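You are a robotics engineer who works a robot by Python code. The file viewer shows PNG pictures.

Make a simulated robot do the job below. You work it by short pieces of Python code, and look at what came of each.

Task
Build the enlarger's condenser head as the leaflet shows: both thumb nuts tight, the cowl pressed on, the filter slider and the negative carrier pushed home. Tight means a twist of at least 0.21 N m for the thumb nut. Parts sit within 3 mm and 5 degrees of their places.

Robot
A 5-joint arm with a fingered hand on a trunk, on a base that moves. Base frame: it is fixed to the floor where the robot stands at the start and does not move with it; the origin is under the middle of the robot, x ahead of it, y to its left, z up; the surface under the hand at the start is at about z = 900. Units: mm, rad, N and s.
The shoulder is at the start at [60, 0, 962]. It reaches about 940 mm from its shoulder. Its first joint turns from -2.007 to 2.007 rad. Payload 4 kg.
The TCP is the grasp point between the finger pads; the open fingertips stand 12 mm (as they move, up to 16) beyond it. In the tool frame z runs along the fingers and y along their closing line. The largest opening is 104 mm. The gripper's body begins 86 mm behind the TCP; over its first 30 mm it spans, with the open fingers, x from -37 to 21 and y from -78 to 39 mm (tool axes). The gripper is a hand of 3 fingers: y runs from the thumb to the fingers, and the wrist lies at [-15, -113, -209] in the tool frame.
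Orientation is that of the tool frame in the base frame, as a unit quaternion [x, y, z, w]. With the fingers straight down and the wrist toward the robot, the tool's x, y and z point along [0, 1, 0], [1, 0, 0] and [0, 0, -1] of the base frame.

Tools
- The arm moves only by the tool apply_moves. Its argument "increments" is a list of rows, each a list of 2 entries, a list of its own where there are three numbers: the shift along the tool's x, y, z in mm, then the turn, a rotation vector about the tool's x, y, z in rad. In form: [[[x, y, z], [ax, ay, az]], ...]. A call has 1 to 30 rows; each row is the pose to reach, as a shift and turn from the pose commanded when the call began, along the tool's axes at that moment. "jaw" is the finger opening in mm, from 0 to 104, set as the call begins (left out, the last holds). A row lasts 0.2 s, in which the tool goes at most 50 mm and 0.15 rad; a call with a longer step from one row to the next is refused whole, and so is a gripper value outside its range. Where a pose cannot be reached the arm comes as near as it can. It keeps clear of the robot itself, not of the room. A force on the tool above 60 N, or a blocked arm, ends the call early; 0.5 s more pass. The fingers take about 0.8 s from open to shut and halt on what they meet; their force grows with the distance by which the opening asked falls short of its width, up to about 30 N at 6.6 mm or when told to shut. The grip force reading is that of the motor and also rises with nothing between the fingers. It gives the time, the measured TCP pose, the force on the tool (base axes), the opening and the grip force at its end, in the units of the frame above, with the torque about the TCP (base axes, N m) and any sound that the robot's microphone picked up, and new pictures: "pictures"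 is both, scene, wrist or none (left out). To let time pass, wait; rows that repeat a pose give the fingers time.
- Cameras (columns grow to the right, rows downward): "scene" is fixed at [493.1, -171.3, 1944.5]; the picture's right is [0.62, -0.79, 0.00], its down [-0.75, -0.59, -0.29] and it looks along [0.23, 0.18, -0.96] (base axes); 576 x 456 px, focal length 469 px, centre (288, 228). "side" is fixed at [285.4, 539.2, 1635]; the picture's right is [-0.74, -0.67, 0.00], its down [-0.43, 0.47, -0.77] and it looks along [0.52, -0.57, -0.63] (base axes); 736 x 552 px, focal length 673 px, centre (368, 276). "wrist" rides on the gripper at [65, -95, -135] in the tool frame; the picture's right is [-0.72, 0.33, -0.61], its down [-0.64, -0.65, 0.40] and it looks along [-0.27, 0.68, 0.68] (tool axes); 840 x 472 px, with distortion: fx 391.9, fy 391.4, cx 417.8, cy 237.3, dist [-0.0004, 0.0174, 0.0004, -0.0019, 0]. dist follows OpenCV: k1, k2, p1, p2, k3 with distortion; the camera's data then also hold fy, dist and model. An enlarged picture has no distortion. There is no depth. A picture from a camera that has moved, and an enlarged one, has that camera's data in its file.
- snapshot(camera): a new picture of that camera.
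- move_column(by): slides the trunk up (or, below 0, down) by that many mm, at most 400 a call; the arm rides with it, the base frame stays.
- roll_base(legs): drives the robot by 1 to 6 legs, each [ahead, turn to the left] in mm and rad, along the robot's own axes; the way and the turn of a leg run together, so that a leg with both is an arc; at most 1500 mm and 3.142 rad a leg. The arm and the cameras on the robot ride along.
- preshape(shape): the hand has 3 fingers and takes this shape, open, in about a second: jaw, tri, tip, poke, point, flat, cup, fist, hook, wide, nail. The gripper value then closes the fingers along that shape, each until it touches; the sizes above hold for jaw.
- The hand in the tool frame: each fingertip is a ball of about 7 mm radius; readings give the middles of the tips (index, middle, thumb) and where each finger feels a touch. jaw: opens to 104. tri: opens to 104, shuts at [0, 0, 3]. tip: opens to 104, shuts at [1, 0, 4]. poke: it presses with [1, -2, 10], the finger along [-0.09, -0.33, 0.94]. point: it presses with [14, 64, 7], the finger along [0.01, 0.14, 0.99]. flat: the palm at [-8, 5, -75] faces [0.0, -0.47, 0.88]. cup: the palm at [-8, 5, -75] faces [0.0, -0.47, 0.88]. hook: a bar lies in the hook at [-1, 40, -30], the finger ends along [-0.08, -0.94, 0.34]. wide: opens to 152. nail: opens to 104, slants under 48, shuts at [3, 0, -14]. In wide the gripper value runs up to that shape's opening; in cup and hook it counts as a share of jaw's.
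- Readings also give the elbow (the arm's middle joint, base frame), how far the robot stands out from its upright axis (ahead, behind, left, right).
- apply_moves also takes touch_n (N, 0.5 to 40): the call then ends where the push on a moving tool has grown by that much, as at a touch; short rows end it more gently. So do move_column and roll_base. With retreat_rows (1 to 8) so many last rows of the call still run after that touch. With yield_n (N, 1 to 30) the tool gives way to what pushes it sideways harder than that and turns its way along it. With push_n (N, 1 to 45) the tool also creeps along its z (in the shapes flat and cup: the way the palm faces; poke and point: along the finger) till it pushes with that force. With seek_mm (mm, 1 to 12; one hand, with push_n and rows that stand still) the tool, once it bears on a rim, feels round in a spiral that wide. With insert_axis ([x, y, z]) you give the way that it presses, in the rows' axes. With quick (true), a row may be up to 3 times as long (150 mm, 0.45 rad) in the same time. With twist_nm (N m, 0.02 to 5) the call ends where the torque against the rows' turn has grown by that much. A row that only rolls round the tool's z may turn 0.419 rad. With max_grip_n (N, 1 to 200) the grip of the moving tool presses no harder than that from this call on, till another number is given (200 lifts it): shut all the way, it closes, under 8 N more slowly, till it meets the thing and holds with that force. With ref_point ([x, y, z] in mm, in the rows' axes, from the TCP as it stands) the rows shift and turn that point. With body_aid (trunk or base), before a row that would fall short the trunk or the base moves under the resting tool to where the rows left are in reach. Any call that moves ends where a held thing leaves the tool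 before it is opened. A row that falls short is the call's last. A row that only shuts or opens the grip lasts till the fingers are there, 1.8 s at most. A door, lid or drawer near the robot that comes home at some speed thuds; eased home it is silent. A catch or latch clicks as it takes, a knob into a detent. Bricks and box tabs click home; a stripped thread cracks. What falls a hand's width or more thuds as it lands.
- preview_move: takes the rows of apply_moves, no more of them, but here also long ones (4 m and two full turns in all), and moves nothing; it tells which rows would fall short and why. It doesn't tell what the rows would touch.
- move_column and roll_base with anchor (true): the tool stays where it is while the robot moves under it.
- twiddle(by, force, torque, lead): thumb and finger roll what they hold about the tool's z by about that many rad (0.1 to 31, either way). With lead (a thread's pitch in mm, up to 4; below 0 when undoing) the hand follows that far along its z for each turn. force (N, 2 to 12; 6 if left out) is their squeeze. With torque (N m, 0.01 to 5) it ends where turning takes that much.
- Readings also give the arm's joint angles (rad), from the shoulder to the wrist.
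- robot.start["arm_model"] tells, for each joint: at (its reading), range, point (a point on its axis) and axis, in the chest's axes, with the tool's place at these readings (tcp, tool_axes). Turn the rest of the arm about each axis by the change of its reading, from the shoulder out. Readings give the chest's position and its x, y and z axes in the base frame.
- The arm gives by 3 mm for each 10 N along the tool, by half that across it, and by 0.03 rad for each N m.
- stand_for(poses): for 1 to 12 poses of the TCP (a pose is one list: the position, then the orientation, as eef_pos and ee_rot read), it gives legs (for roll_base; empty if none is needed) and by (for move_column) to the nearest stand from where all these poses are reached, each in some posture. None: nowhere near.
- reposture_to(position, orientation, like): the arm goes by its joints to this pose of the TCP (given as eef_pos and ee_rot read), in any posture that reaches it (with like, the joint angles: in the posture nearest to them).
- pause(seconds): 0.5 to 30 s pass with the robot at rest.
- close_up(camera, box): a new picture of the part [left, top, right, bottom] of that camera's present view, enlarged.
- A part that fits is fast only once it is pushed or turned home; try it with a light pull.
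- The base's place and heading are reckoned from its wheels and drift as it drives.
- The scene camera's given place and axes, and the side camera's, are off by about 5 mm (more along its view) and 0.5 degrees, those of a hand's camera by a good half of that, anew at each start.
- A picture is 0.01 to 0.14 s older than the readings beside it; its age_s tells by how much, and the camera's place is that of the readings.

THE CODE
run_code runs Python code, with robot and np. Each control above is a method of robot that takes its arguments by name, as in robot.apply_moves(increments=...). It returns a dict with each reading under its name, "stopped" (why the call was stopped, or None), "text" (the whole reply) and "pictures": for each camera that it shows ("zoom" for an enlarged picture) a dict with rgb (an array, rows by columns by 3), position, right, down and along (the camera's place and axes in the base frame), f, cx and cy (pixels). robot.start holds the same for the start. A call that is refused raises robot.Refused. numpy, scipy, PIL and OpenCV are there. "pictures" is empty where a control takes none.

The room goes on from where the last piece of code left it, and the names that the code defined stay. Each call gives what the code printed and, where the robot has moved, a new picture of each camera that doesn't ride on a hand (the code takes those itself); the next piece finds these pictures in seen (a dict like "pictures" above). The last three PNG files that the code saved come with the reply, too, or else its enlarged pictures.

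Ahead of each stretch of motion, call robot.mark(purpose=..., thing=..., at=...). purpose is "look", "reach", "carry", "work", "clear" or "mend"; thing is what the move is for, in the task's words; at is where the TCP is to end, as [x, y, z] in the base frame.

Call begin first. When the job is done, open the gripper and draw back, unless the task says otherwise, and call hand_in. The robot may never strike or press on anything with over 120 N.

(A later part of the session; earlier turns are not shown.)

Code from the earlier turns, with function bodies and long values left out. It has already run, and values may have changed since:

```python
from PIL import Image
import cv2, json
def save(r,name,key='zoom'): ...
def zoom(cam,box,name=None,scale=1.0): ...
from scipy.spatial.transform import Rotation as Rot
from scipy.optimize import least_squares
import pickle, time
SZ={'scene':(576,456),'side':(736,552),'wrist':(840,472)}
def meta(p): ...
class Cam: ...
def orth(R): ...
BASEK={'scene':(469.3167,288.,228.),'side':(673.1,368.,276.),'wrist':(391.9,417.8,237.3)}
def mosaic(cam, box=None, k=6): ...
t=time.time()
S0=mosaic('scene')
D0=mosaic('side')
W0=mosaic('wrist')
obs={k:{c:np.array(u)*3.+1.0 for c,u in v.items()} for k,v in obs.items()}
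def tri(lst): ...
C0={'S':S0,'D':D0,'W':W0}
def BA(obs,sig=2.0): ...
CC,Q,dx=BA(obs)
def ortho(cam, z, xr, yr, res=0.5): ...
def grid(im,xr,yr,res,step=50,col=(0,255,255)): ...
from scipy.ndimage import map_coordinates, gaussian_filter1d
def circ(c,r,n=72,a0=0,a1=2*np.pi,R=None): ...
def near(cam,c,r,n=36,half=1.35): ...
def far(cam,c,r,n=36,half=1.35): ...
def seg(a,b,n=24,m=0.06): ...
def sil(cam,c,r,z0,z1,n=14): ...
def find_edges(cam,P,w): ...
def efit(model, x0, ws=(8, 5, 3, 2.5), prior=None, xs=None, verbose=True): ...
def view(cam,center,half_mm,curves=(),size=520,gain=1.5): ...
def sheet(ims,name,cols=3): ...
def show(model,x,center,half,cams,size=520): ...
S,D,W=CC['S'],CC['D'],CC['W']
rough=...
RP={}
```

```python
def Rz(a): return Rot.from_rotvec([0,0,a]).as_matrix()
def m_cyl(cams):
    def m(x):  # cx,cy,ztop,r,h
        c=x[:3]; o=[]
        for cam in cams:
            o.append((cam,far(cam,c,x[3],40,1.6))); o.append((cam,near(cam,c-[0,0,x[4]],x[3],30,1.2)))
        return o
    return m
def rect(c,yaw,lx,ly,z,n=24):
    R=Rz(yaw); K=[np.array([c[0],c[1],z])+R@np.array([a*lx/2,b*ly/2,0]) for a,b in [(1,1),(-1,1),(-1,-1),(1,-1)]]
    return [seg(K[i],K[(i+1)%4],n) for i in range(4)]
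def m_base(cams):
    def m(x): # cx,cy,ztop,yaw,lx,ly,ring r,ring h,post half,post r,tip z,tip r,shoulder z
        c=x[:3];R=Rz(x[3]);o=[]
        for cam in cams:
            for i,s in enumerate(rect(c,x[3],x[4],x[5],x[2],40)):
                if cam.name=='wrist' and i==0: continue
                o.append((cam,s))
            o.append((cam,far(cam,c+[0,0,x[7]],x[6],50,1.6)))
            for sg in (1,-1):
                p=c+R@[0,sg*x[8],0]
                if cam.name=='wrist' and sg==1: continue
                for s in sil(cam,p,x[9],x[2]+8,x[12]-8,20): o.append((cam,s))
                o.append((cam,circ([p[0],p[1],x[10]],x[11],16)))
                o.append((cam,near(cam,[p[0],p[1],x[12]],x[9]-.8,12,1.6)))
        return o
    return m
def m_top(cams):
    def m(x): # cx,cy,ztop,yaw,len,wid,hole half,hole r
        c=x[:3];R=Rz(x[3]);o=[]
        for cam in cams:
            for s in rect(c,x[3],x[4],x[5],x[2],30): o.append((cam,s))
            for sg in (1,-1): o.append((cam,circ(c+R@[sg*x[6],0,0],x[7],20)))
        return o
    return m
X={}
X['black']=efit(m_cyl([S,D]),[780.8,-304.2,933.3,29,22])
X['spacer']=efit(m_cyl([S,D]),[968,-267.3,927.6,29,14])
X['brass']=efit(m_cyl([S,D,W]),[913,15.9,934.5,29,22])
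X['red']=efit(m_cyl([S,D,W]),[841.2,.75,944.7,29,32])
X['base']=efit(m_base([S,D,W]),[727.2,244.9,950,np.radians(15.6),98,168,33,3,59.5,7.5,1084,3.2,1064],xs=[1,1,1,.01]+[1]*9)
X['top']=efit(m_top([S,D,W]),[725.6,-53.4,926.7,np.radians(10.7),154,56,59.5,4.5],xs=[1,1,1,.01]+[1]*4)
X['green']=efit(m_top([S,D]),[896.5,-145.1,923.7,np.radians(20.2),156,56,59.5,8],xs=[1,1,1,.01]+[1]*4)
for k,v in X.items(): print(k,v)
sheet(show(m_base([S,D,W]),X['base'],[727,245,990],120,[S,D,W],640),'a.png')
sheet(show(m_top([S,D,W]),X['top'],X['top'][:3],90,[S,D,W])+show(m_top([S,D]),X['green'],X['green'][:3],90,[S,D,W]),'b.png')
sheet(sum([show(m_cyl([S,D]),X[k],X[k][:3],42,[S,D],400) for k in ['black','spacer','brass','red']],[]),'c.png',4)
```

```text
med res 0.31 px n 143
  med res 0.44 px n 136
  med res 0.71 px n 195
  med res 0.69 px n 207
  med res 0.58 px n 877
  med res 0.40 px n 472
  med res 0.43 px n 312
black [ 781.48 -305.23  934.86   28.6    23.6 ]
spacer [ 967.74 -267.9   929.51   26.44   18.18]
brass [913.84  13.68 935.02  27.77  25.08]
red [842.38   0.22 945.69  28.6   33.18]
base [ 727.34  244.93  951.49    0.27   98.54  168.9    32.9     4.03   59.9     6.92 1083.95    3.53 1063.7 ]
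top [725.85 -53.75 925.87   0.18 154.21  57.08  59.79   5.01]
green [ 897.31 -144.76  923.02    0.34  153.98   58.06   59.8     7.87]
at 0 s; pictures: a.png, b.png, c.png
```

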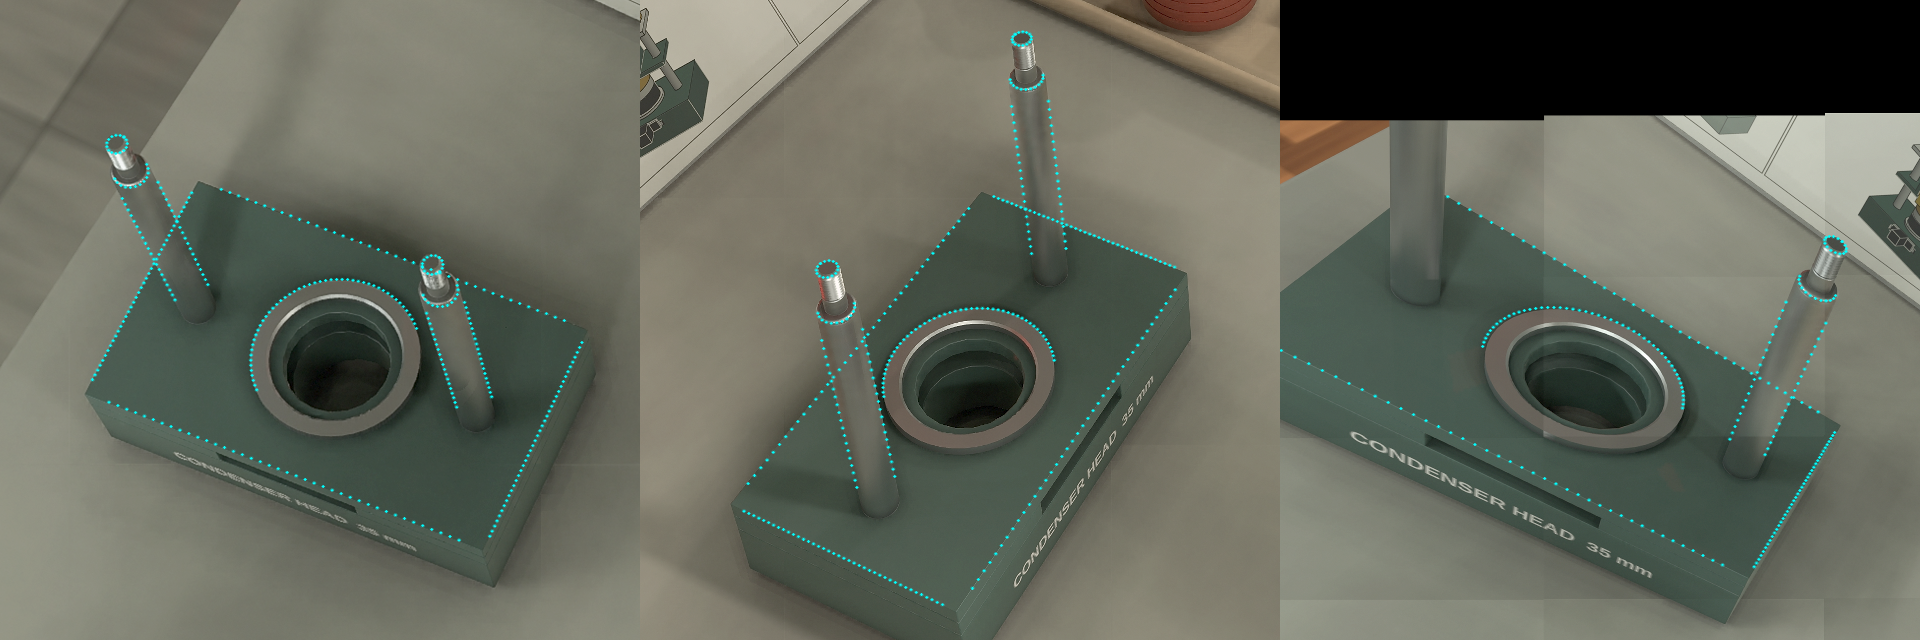

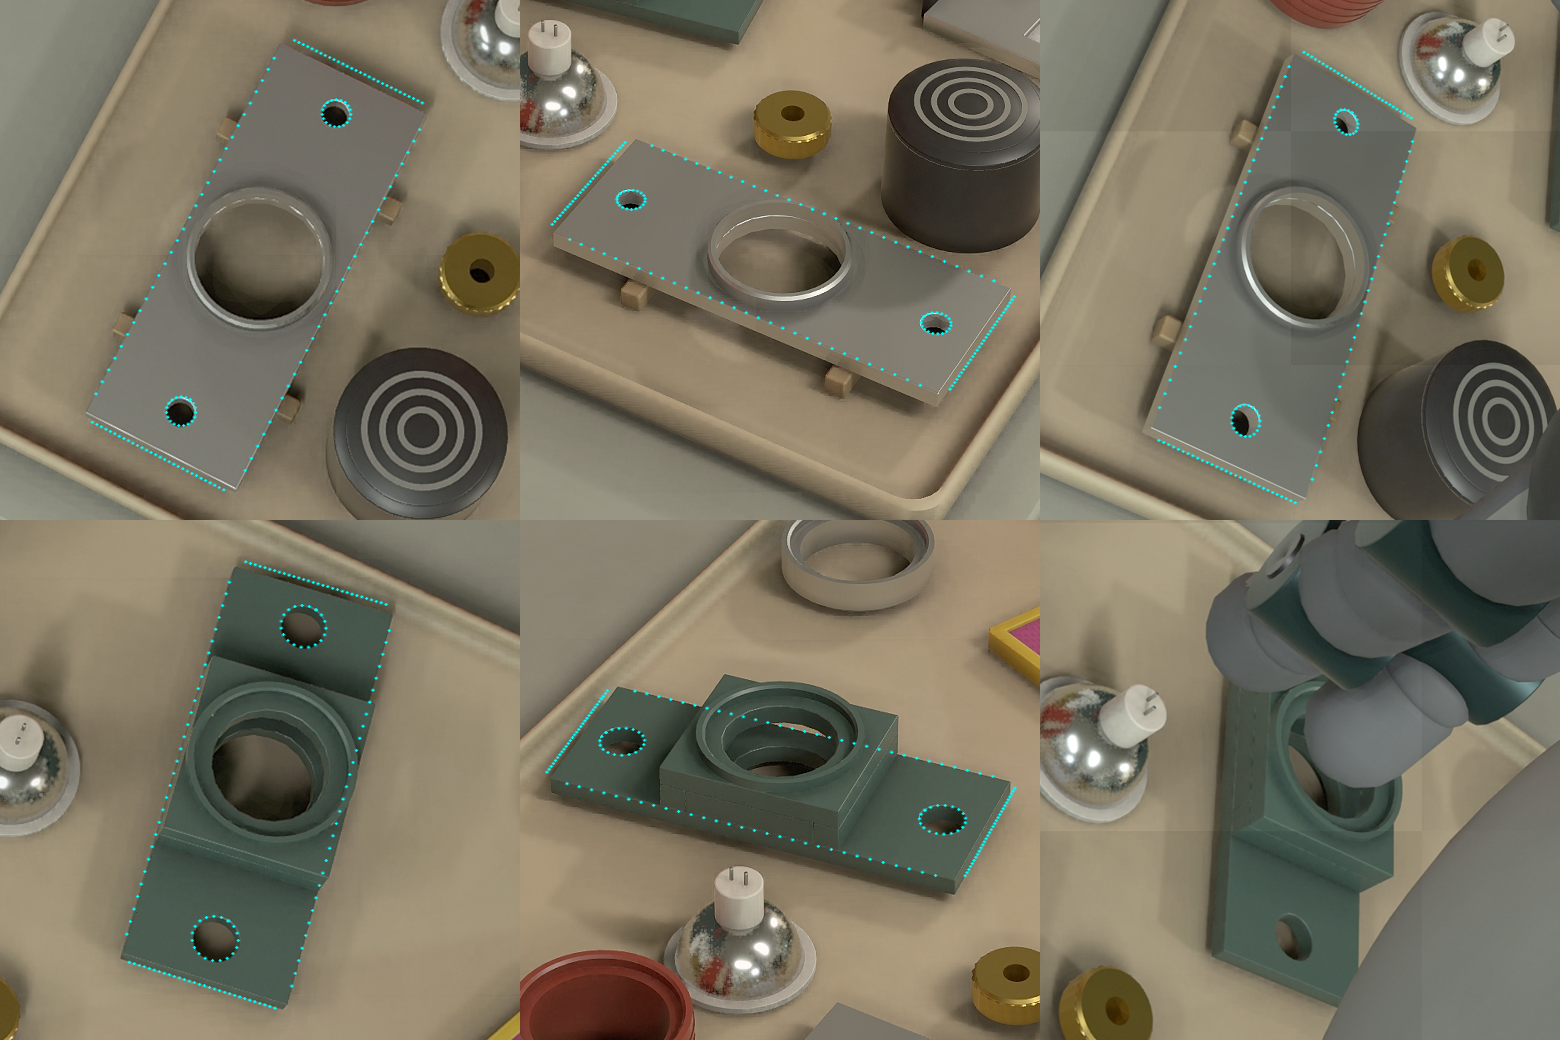

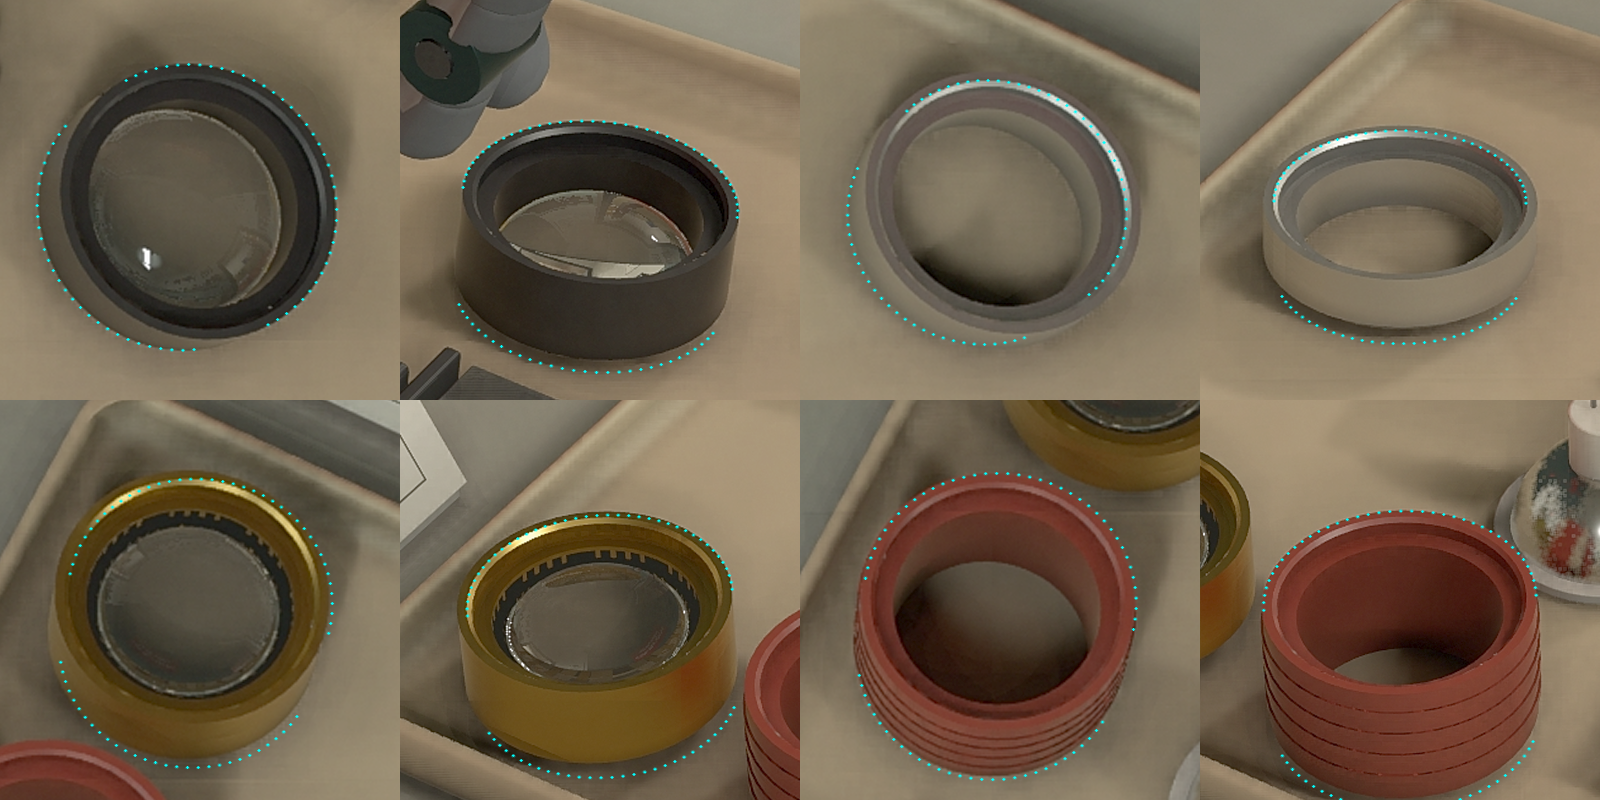

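```python
def m_cyl(cams,bottom=True):
    def m(x):  # cx,cy,ztop,r,h
        c=x[:3]; o=[]
        for cam in cams:
            o.append((cam,far(cam,c,x[3],40,1.6)))
            if bottom: o.append((cam,near(cam,c-[0,0,x[4]],x[3],30,1.2)))
        return o
    return m
init={'black':[781,-304.6,934,28.8,20.3],'spacer':[968,-267.5,927.6,28.8,13.5],'brass':[913.2,15.5,934.5,28.8,20.5],'red':[841.8,.5,945.2,28.8,30.5]}
for k,v in init.items(): X[k]=efit(m_cyl([S,D]),v,ws=(3,2.5,2)); print(k,X[k])
X['base']=efit(m_base([S,D,W]),[727.3,244.9,951.5,np.radians(15.4),100,170,33,3.5,59.9,7,1084,3.4,1063.7],ws=(4,3,2),xs=[1,1,1,.01]+[1]*9)
X['top']=efit(m_top([S,D,W]),[725.85,-53.75,925.9,0.184,149.6,55.8,59.8,4.8],ws=(4,3,2),xs=[1,1,1,.01]+[1]*4)
X['green']=efit(m_top([S,D]),[897.3,-144.76,923,0.342,151,57.5,59.8,7.87],ws=(4,3,2),xs=[1,1,1,.01]+[1]*4)
for k in ['base','top','green']: print(k,X[k],np.degrees(X[k][3]))
sheet(sum([show(m_cyl([S,D]),X[k],X[k][:3],42,[S,D],400) for k in ['black','spacer','brass','red']],[]),'a.png',4)
sheet([view(c,[872,-292,916],58,size=700) for c in (S,D)]+[view(c,[750,-232,916],68,size=700) for c in (S,D)],'b.png',2)
sheet([view(c,[846,-72,930],38) for c in (S,D,W)]+[view(c,[716.8,-340,920],25) for c in (S,D,W)],'c.png',3)
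```

```text
med res 0.14 px n 124
black [ 781.68 -305.29  932.94   28.91   20.38]
  med res 0.66 px n 133
spacer [ 967.76 -267.33  928.47   28.15   15.25]
  med res 0.19 px n 125
brass [913.86  15.69 934.55  28.77  20.62]
  med res 0.23 px n 137
red [842.29   0.56 946.16  28.6   32.5 ]
  med res 0.58 px n 856
  med res 0.40 px n 487
  med res 0.36 px n 302
base [ 727.3   244.93  951.41    0.27   98.86  168.89   32.87    4.24   59.97    6.93 1083.86    3.64 1063.74] 15.748113695951895
top [725.7  -53.8  925.79   0.18 149.05  57.1   59.87   4.94] 10.549268732753848
green [ 896.96 -144.97  922.91    0.35  152.94   58.11   59.65    7.86] 19.799657696061573
at 0 s; pictures: a.png, b.png, c.png
```

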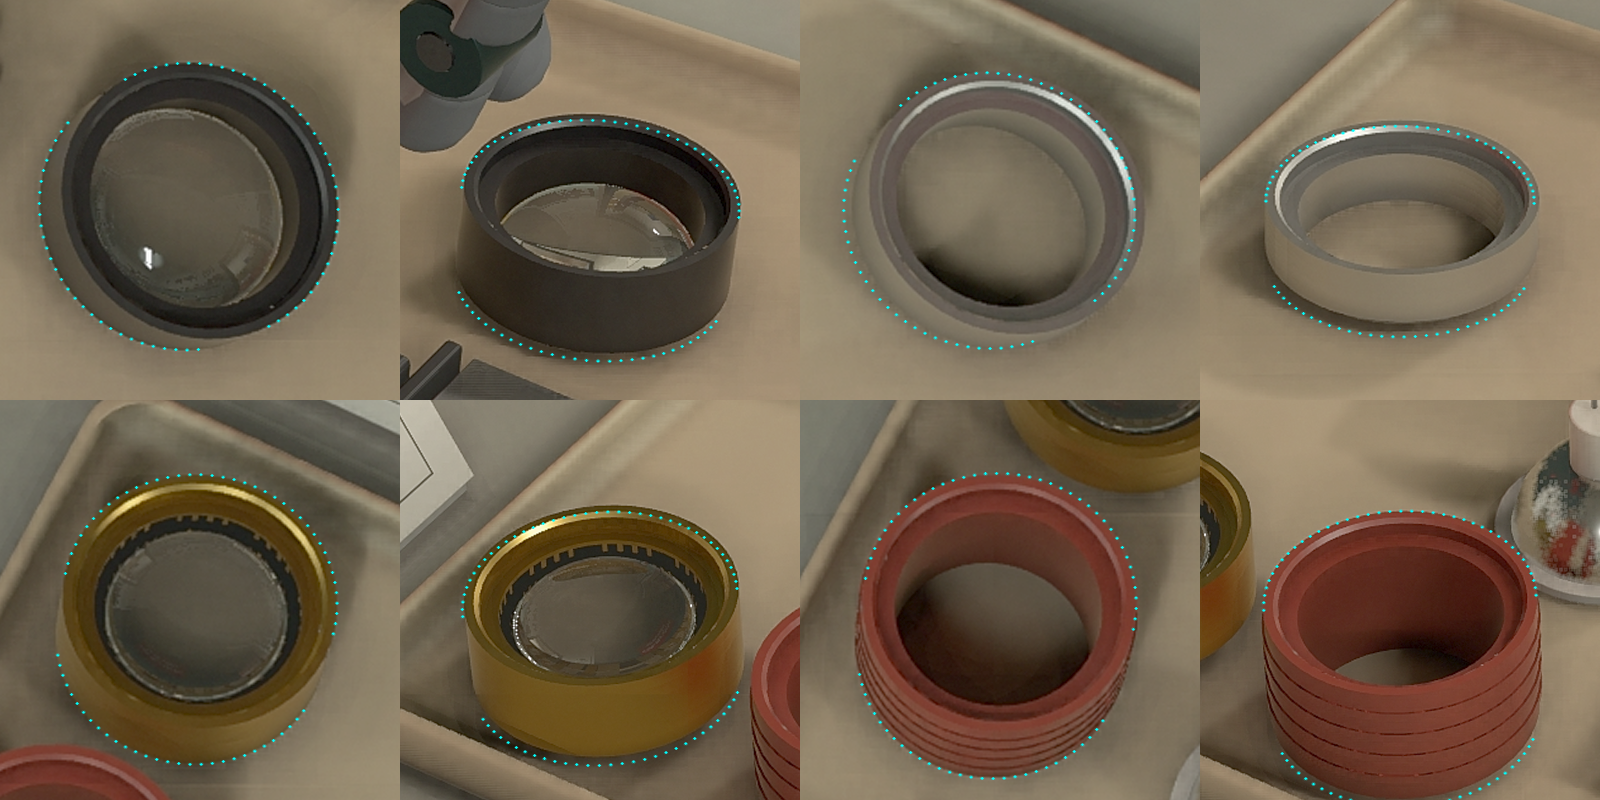

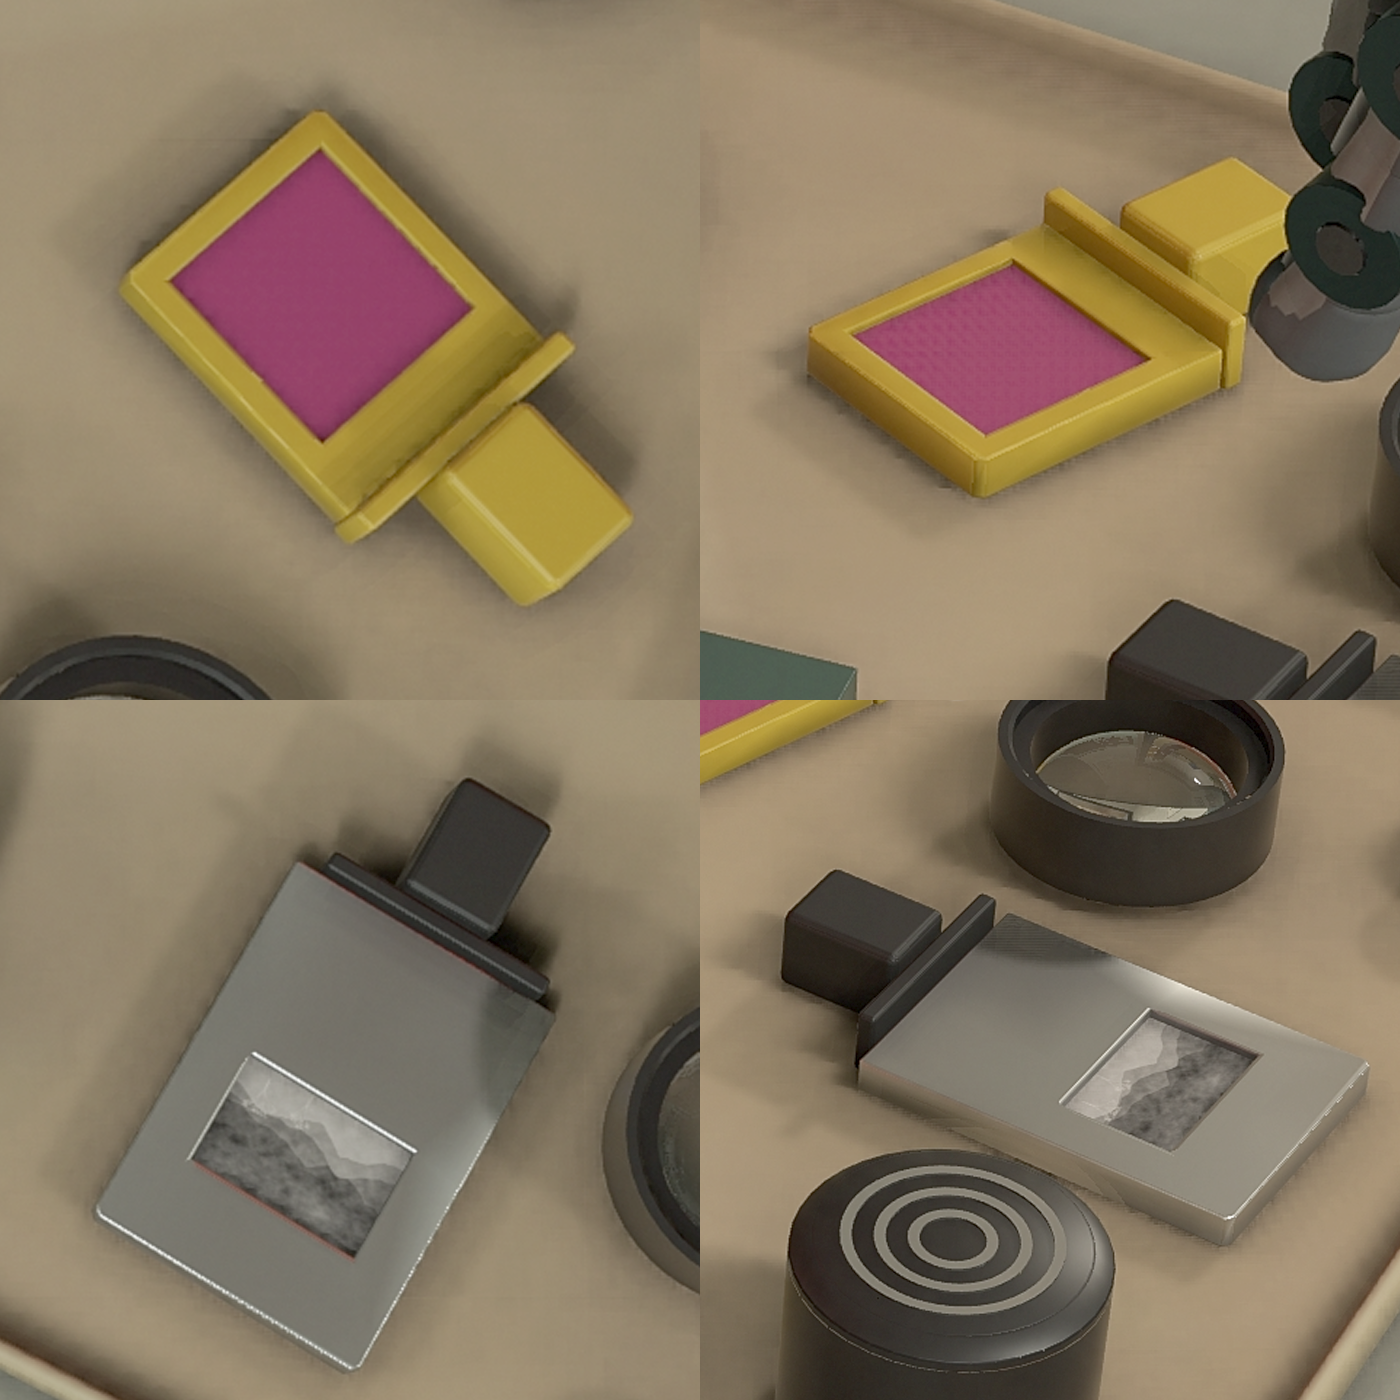

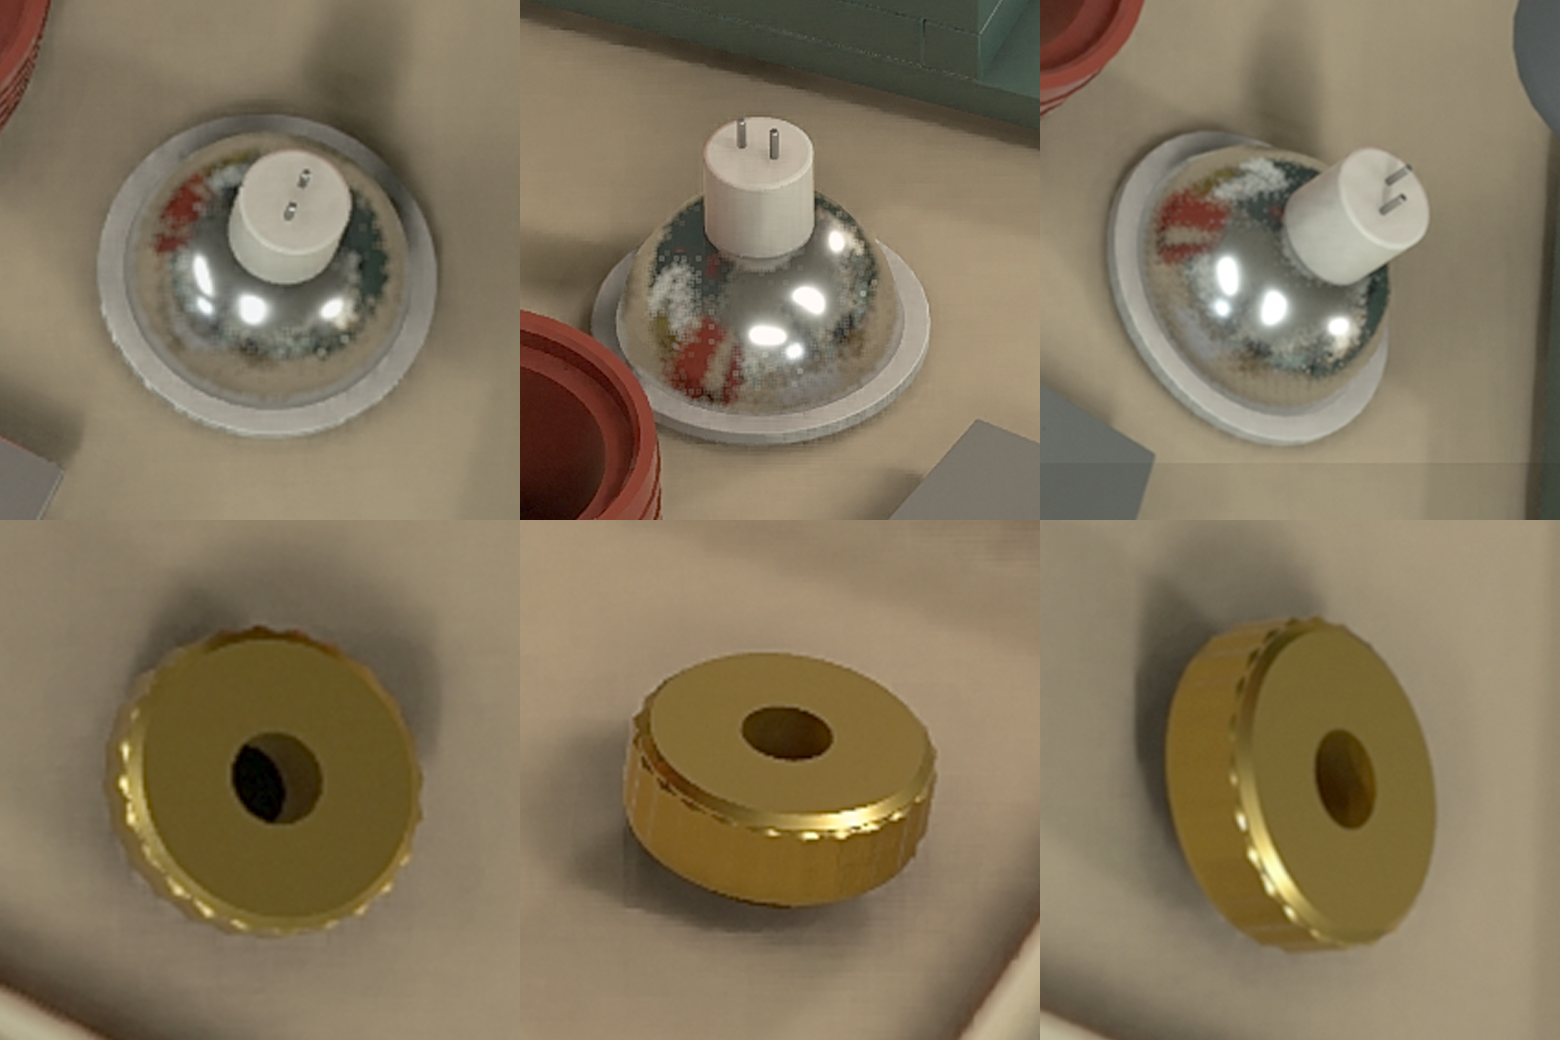

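```python
def vuv(cam,center,half,size,p):
    uv=cam.proj(center); h=half*cam.f/np.dot(np.asarray(center)-cam.pos,cam.R[2]); s=size/(2*h)
    return uv-h+(np.array(p,float)+.5)/s
ob2={}
def addv(name,center,half,size,**kw):
    ob2[name]={c:vuv(CC[c],center,half,size,p) for c,p in kw.items()}
c=[872,-292,916]
for n,a,b in [('sw1',(473,309),(313,259)),('sw2',(323,442),(450,360)),('sw3',(322,147),(151,334)),('sw4',(171,283),(285,435)),('sh1',(523,405),(422,207)),('sh2',(632,517),(531,158)),('sh3',(445,475),(493,255))]: addv(n,c,58,700,S=a,D=b)
c=[750,-232,916]
for n,a,b in [('cw1',(251,352),(359,403)),('cw2',(417,452),(452,309)),('cw3',(355,559),(563,355)),('cw4',(188,458),(472,452)),('cp1',(300,161),(160,366)),('cp2',(556,315),(308,214)),('cp3',(355,668),(668,363)),('cp4',(96,513),(528,517)),('ch1',(468,79),(86,216)),('ch2',(549,129),(134,171)),('ch3',(488,231),(240,212)),('ch4',(407,182),(193,259))]: addv(n,c,68,700,S=a,D=b)
addv('lamp',[846,-72,930],38,520,S=(296,199),D=(239,153),W=(343,199))
def center2d(cam,P,r,ws=(5,3,2)):
    x=efit(lambda x:[(cam,circ([x[0],x[1],P[2]],x[2],40))],[P[0],P[1],r],ws=ws,verbose=False)
    return cam.proj([x[0],x[1],P[2]]),x[2]
for n,r,cs in [('t1',4.9,'SDW'),('t2',4.9,'SDW'),('g1',7.8,'SD'),('g2',7.8,'SDW'),('n1',4.3,'SDW'),('n2',4.3,'SDW'),('cowl',6.2,'SDW')]:
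    ob2[n]={}
    for c in cs:
        P=CC[c].onz(obs[n][c],Q[n][2]); u,rr=center2d(CC[c],P,r); ob2[n][c]=u; print(n,c,round(rr,2),(u-obs[n][c]).round(1),end=' | ')
    print()
ob2['ring']={}
for c in 'SDW':
    u,rr=center2d(CC[c],[727.3,244.9,955.3],32.9,(6,3,2)); ob2['ring'][c]=u; print('ring',c,rr)
# leaflet
o=Q['lBR']; e1=Q['lBL']-o; e1/=np.linalg.norm(e1); e2=Q['lTR']-o; e2-=e1*(e2@e1); e2/=np.linalg.norm(e2)
def patch(cam,a,b,h=14,res=.25):
    t=np.arange(-h,h+.01,res); A,B=np.meshgrid(a+t,b+t); uv=cam.proj(o+A[...,None]*e1+B[...,None]*e2)-.5
    if uv.min()<30 or uv[...,0].max()>cam.img.shape[1]-30 or uv[...,1].max()>cam.img.shape[0]-30: return None
    return cv2.GaussianBlur(cv2.remap(cam.img,uv[...,0].astype('f4'),uv[...,1].astype('f4'),cv2.INTER_LINEAR).mean(2).astype('f4'),(0,0),1.5)
def subpk(M):
    j,i=np.unravel_index(M.argmax(),M.shape)
    if not(0<i<M.shape[1]-1 and 0<j<M.shape[0]-1): return None
    f=lambda a,b,c:.5*(a-c)/(a-2*b+c)
    return i+f(*M[j,i-1:i+2]),j+f(*M[j-1:j+2,i]),M[j,i]
nl=0
for a in range(30,410,36):
    for b in range(25,260,36):
        T=patch(D,a,b,12)
        if T is None: continue
        gy,gx=np.gradient(T); ev=np.linalg.eigvalsh([[np.mean(gx*gx),np.mean(gx*gy)],[np.mean(gx*gy),np.mean(gy*gy)]])
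        if ev[0]<2.0: continue
        d={'D':D.proj(o+a*e1+b*e2)}
        for c in 'SW':
            I=patch(CC[c],a,b,16)
            if I is None: continue
            k=subpk(cv2.matchTemplate(I,T,cv2.TM_CCOEFF_NORMED))
            if k and k[2]>.9: d[c]=CC[c].proj(o+(a+(k[0]-16)*.25)*e1+(b+(k[1]-16)*.25)*e2)
        if len(d)>1: ob2['L%d_%d'%(a,b)]=d; nl+=1
print(nl)
CC2,Q2,dx=BA(ob2,0.6)
print(dx.reshape(3,6)*[1,1,1,57.3,57.3,57.3])
for n,q in Q2.items():
    if n[0]!='L': print(n,q,{c:(CC2[c].proj(q)-u).round(1).tolist() for c,u in ob2[n].items()})
print('leaf rms',np.sqrt(np.mean([np.sum((CC2[c].proj(q)-u)**2) for n,q in Q2.items() if n[0]=='L' for c,u in ob2[n].items()])))
```

```text
t1 S 4.69 [ 0.7 -0.3] | t1 D 4.78 [0.1 1.5] | t1 W 5.04 [-1.6  1.5] | 
t2 S 4.74 [0.8 1.9] | t2 D 4.94 [0.8 0.5] | t2 W 5.06 [-0.6  1.5] | 
g1 S 7.81 [ 0.8 -1.5] | g1 D 7.87 [-2.3  3.3] | 
g2 S 7.84 [-0.4  0.1] | g2 D 7.91 [-2.1 -0.8] | g2 W 7.87 [-0.2  1.2] | 
n1 S 4.28 [-0.3  4.5] | n1 D 4.3 [-0.8  0.1] | n1 W 4.32 [ 3.4 -0.6] | 
n2 S 4.28 [0.5 0.5] | n2 D 4.28 [-0.3  0.6] | n2 W 4.31 [0.1 1.7] | 
cowl S 5.86 [0.5 0.3] | cowl D 7.0 [-0.6  1.6] | cowl W 5.87 [-0.8  2.8] | 
ring S 32.86166331224154
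ring D 32.81810252172933
ring W 32.70209746128791
57
[[ 2.1  -0.95 -3.96 -0.03 -0.28 -0.23]
 [-0.63  0.93  4.32  0.2  -0.11 -0.25]
 [-0.38  0.01 -0.04 -0.23  0.04  0.13]]
sw1 [ 889.39 -304.37  919.94] {'S': [0.1, -0.2], 'D': [0.2, 0.1]}
sw2 [ 855.34 -297.09  919.3 ] {'S': [-0.1, 0.2], 'D': [-0.2, -0.1]}
sw3 [ 896.91 -270.06  919.36] {'S': [-0.1, 1.4], 'D': [-0.6, -0.2]}
sw4 [ 862.67 -262.63  919.23] {'S': [0.1, -0.5], 'D': [0.3, 0.1]}
sh1 [ 877.62 -318.19  928.71] {'S': [0.1, -0.7], 'D': [0.4, 0.2]}
sh2 [ 872.77 -342.09  928.64] {'S': [0.1, -0.5], 'D': [0.3, 0.1]}
sh3 [ 859.93 -314.27  929.16] {'S': [0.1, -1.1], 'D': [0.6, 0.2]}
cw1 [ 737.67 -217.47  918.73] {'S': [-0.0, 0.1], 'D': [-0.1, -0.0]}
cw2 [ 741.35 -253.94  918.01] {'S': [-0.2, 1.1], 'D': [-0.5, -0.2]}
cw3 [ 717.06 -256.17  918.21] {'S': [-0.2, 1.4], 'D': [-0.6, -0.2]}
cw4 [ 713.28 -219.71  918.74] {'S': [-0.1, 0.6], 'D': [-0.3, -0.1]}
cp1 [ 774.72 -203.76  916.17] {'S': [-0.1, 0.9], 'D': [-0.5, -0.2]}
cp2 [ 780.08 -260.08  917.96] {'S': [-0.1, 0.5], 'D': [-0.3, -0.1]}
cp3 [ 700.47 -267.68  918.16] {'S': [-0.1, 0.4], 'D': [-0.3, -0.1]}
cp4 [ 694.69 -211.46  918.34] {'S': [0.2, -1.9], 'D': [0.6, 0.2]}
ch1 [ 805.48 -219.75  927.72] {'S': [0.1, -0.4], 'D': [0.3, 0.1]}
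ch2 [ 807.09 -237.66  927.78] {'S': [0.1, -0.8], 'D': [0.4, 0.2]}
ch3 [ 782.74 -239.58  928.93] {'S': [0.1, -0.3], 'D': [0.2, 0.1]}
ch4 [ 781.11 -221.88  928.47] {'S': [0.1, -0.2], 'D': [0.1, 0.1]}
lamp [851.3  -73.34 946.09] {'S': [-0.1, 1.4], 'D': [-0.2, 0.3], 'W': [0.5, -0.3]}
t1 [784.95 -43.1  925.39] {'S': [-0.0, -0.3], 'D': [-0.2, -0.6], 'W': [-0.4, 0.6]}
t2 [667.46 -65.4  925.26] {'S': [0.2, -0.2], 'D': [-0.3, -0.9], 'W': [-0.6, 0.5]}
g1 [ 954.3  -125.5   921.96] {'S': [-0.0, 0.0], 'D': [-0.0, -0.0]}
g2 [ 841.87 -166.11  921.71] {'S': [-0.0, 0.1], 'D': [-0.0, 0.1], 'W': [0.1, -0.1]}
n1 [ 770.81 -117.14  925.66] {'S': [0.0, 0.1], 'D': [0.1, 0.0], 'W': [-0.0, -0.1]}
n2 [ 716.91 -340.31  926.22] {'S': [-0.0, 0.1], 'D': [-0.0, -0.1], 'W': [-0.1, -0.0]}
cowl [ 706.49 -134.88  956.23] {'S': [0.0, -0.2], 'D': [0.7, 2.7], 'W': [0.5, -0.4]}
ring [728.5  244.81 953.48] {'S': [-0.1, -0.1], 'D': [0.1, 0.1], 'W': [0.1, -0.0]}
leaf rms 0.0886158620280817
at 0 s; pictures: none, as the robot has not moved
```

```python
Sold,Dold,Wold=S,D,W
S,D,W=CC2['S'],CC2['D'],CC2['W']
init={'black':[781.9,-305.3,934.5,28.8,20.3],'spacer':[969,-268.3,927.6,28.8,13.5],'brass':[915,15.2,933.5,28.8,20.5],'red':[843.4,0,944.5,28.8,30.5]}
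for k,v in init.items():
    X[k]=efit(m_cyl([S,D]),v,ws=(4,3,2),prior=lambda x:np.r_[(x[3]-28.9)*30,(x-v)*.05]); print(k,X[k])
X['base']=efit(m_base([S,D,W]),[728.5,244.8,949.8,np.radians(15.6),100,170,32.8,3.6,60,7,1083,3.4,1063],ws=(5,3,2),xs=[1,1,1,.01]+[1]*9)
X['top']=efit(m_top([S,D,W]),[726.2,-54.25,925.3,0.1875,149.6,56,59.8,4.8],ws=(4,3,2),xs=[1,1,1,.01]+[1]*4)
X['green']=efit(m_top([S,D]),[898.1,-145.8,921.8,0.3466,150,57.5,59.8,7.87],ws=(4,3,2),xs=[1,1,1,.01]+[1]*4)
for k in ['base','top','green']: print(k,X[k],np.degrees(X[k][3]))
sheet(sum([show(m_cyl([S,D]),X[k],X[k][:3],42,[S,D],400) for k in ['black','spacer','brass','red']],[]),'a.png',4)
sheet(show(m_base([S,D,W]),X['base'],[727,245,990],120,[S,D,W],640),'b.png')
Image.fromarray(grid(ortho(D,0,(-300,1700),(-2500,500),2.5),(-300,1700),(-2500,500),2.5,200)).save('c.png')
for n,a,b in [('tabFL',(241,437),None),('tabFR',(888,768),(1137,478)),('trayBL',(650,312),(523,612))]:
    print(n,S.onz(np.array(a)*3+1.,906), None if b is None else tri([(S,np.array(a)*3+1.),(D,np.array(b)*3+1.)]))
```

```text
med res 0.06 px n 146
black [ 781.34 -305.26  935.28   28.81   20.04]
  med res 0.62 px n 135
spacer [ 969.08 -268.17  927.69   27.9    15.15]
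  med res 0.08 px n 146
brass [914.61  14.8  934.65  28.83  20.02]
  med res 0.10 px n 146
red [843.25  -0.14 944.41  28.88  29.82]
  med res 0.28 px n 900
  med res 0.25 px n 487
  med res 0.25 px n 316
base [ 728.55  244.86  949.36    0.27   99.03  169.4    32.84    4.12   59.81    6.98 1083.26    2.94 1062.8 ] 15.61894394016797
top [726.26 -54.37 925.02   0.19 149.4   57.28  59.81   4.81] 10.64044293411892
green [ 898.26 -145.48  921.91    0.35  148.75   58.06   59.82    7.82] 19.817307616476324
tabFL [530.1  342.98 906.  ] None
tabFR [ 682.9  -445.15  906.  ] [ 680.74 -446.01  905.33]
trayBL [950.8   64.49 906.  ] [944.44  61.2  921.95]
at 0 s; pictures: a.png, b.png, c.png
```

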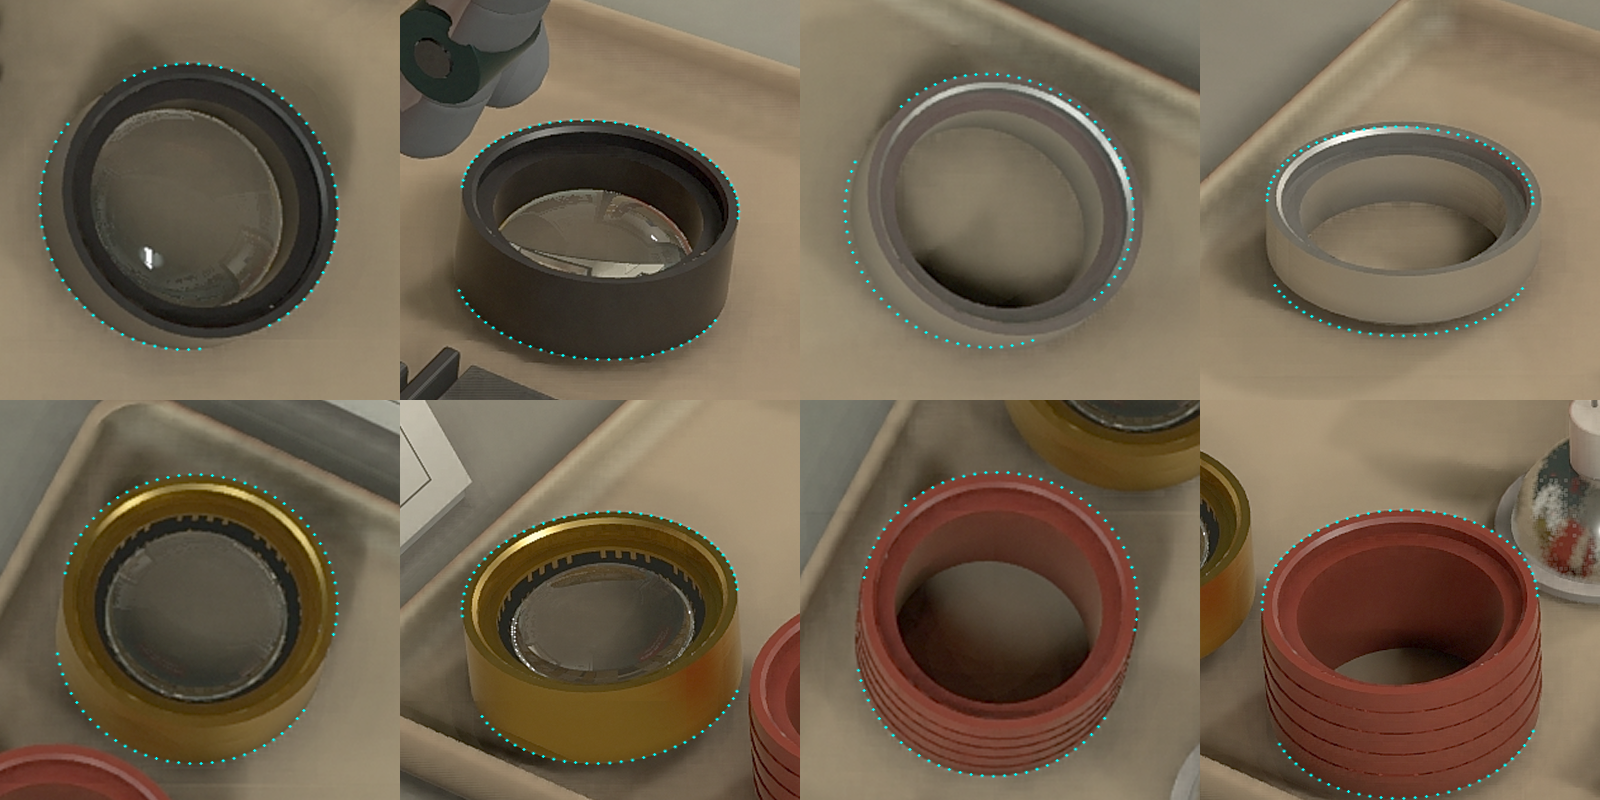

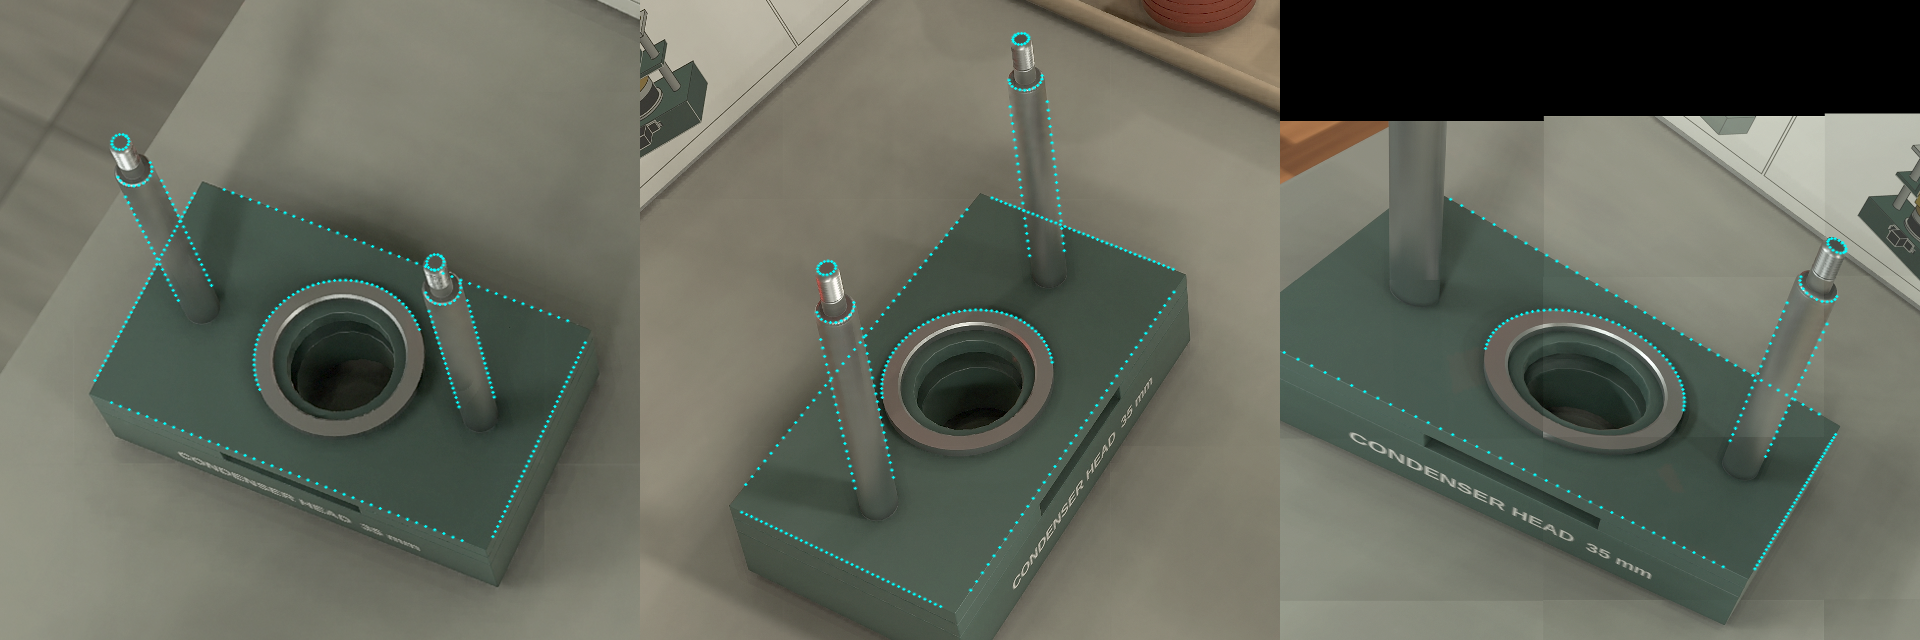

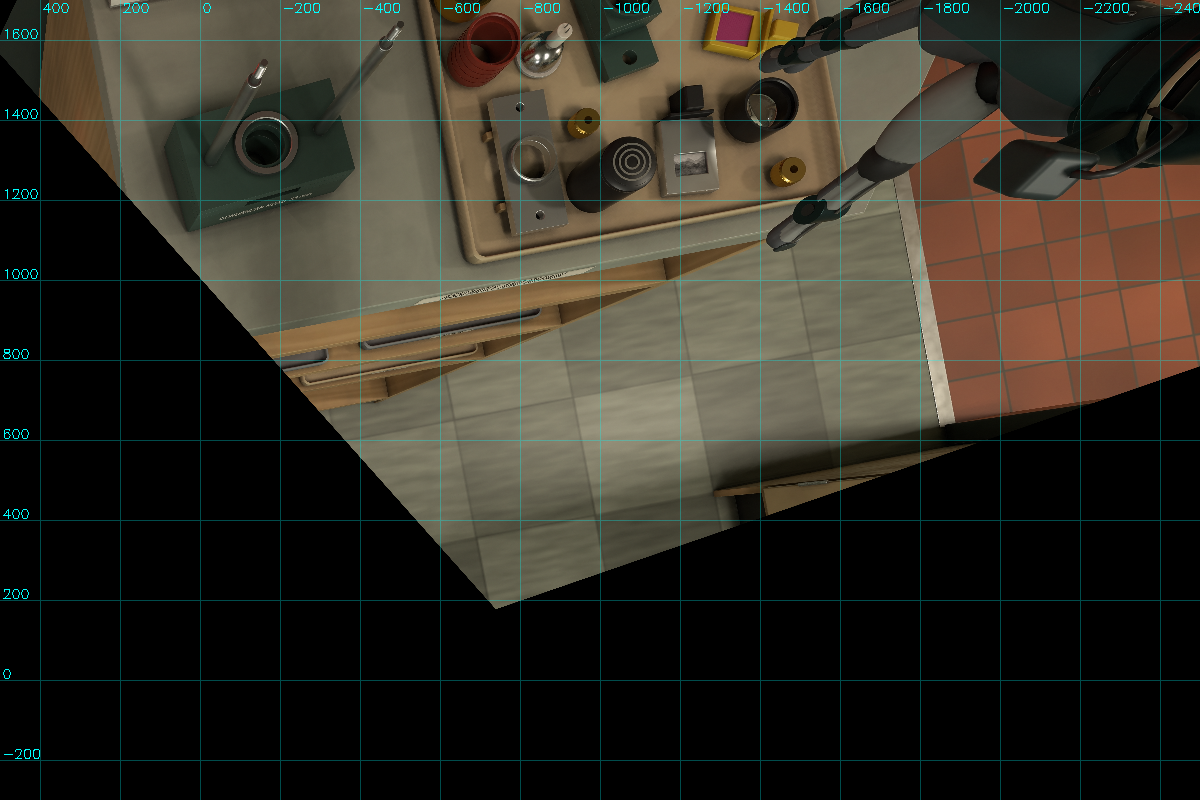

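```python
X['spacer']=efit(m_cyl([S,D]),[968.6,-268,927.5,28.85,12],ws=(2,1.5),prior=lambda x:np.r_[(x[3]-28.85)*100,(x[4]-12)*3]); print(X['spacer'])
def planeview(cam,o,e1,e2,h1,h2,res=0.1,gain=1.7,step=5):
    a=np.arange(h1[0],h1[1],res); b=np.arange(h2[1],h2[0],-res); A,B=np.meshgrid(a,b)
    uv=cam.proj(np.asarray(o)+A[...,None]*np.asarray(e1)+B[...,None]*np.asarray(e2))-.5
    im=cv2.remap(cam.img,uv[...,0].astype('f4'),uv[...,1].astype('f4'),cv2.INTER_CUBIC); im=(255*(im/255.)**(1/gain)).astype(np.uint8); ov=im.copy()
    for t in np.arange(np.ceil(h1[0]/step)*step,h1[1],step):
        u=int(round((t-h1[0])/res)); cv2.line(ov,(u,0),(u,im.shape[0]),(0,255,255),1)
    for t in np.arange(np.ceil(h2[0]/step)*step,h2[1],step):
        v=int(round((h2[1]-t)/res)); cv2.line(ov,(0,v),(im.shape[1],v),(0,255,255),1)
    im=cv2.addWeighted(im,.8,ov,.2,0)
    for t in np.arange(np.ceil(h1[0]/step/2)*step*2,h1[1],step*2): cv2.putText(im,'%g'%t,(int((t-h1[0])/res)+2,12),0,.45,(255,255,0),1)
    for t in np.arange(np.ceil(h2[0]/step)*step,h2[1],step): cv2.putText(im,'%g'%t,(2,int((h2[1]-t)/res)-2),0,.45,(255,255,0),1)
    return im
xb=X['base']; Rb=Rz(xb[3]); ez=np.array([0,0,1.])
ims=[planeview(c,np.array([xb[0],xb[1],xb[2]])+Rb@[-49.85,0,0],-Rb[:,1],ez,(-50,50),(-25,8)) for c in (W,S,D)]
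Image.fromarray(np.vstack(ims)).save('a.png')
xg=X['green']; Rg=Rz(xg[3])
ims=[planeview(D,xg[:3]+Rg@[0,28.9,0],-Rg[:,0],ez,(-80,80),(-14,32),0.125),planeview(W,xg[:3]+Rg@[0,28.9,0],-Rg[:,0],ez,(-80,80),(-14,32),.125)]
xt=X['top']; Rt=Rz(xt[3])
ims.append(planeview(D,xt[:3]+Rt@[0,28.5,0],-Rt[:,0],ez,(-80,80),(-18,10),0.125))
Image.fromarray(np.vstack(ims)).save('b.png')
def fitc(cams,P,r,ws=(5,3,2),kind='circ'):
    f={'circ':lambda c,x:circ(x[:3],x[3],48),'far':lambda c,x:far(c,x[:3],x[3],40,1.6),'near':lambda c,x:near(c,x[:3],x[3],40,1.6)}[kind]
    return efit(lambda x:[(c,f(c,x)) for c in cams],list(P)+[r],ws=ws,verbose=False)
X['neck']=fitc([S,D,W],[851.3,-73.3,945.6],7.9,(3,2),'far'); print('neck',X['neck'])
X['lampfl']=fitc([S,D,W],[851.3,-73.3,911.5],24.8,(4,3,2),'near'); print('lamp flange bottom',X['lampfl'])
X['collar']=fitc([S,D,W],[726.26,-54.37,931],22.5,(4,3,2)); print('collar',X['collar'])
X['gcol']=fitc([S,D],[898.26,-145.5,947],28.8,(5,3,2),'far'); print('gcol',X['gcol'])
X['cowlb']=fitc([S,D,W],[706.5,-134.9,911],28.8,(5,3,2),'near'); print('cowl bottom',X['cowlb'])
ims=[view(c,X['collar'][:3],32,[circ(X['collar'][:3],X['collar'][3])]) for c in (S,D,W)]
ims+=[view(D,X['neck'][:3]-[0,0,15],36,[circ(X['neck'][:3],X['neck'][3],30),circ(X['lampfl'][:3],X['lampfl'][3])]),view(D,X['gcol'][:3],40,[circ(X['gcol'][:3],X['gcol'][3])]),view(D,X['cowlb'][:3]+[0,0,22],42,[circ(X['cowlb'][:3],X['cowlb'][3])])]
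sheet(ims,'c.png')
```

```text
med res 0.46 px n 110
[ 968.36 -267.49  927.61   28.85   11.08]
neck [851.08 -73.25 946.58   7.87]
lamp flange bottom [851.32 -73.22 911.91  24.96]
collar [726.29 -54.22 931.36  22.49]
gcol [ 896.75 -145.76  946.63   28.75]
cowl bottom [ 706.59 -135.03  910.65   28.9 ]
at 0 s; pictures: a.png, b.png, c.png
```

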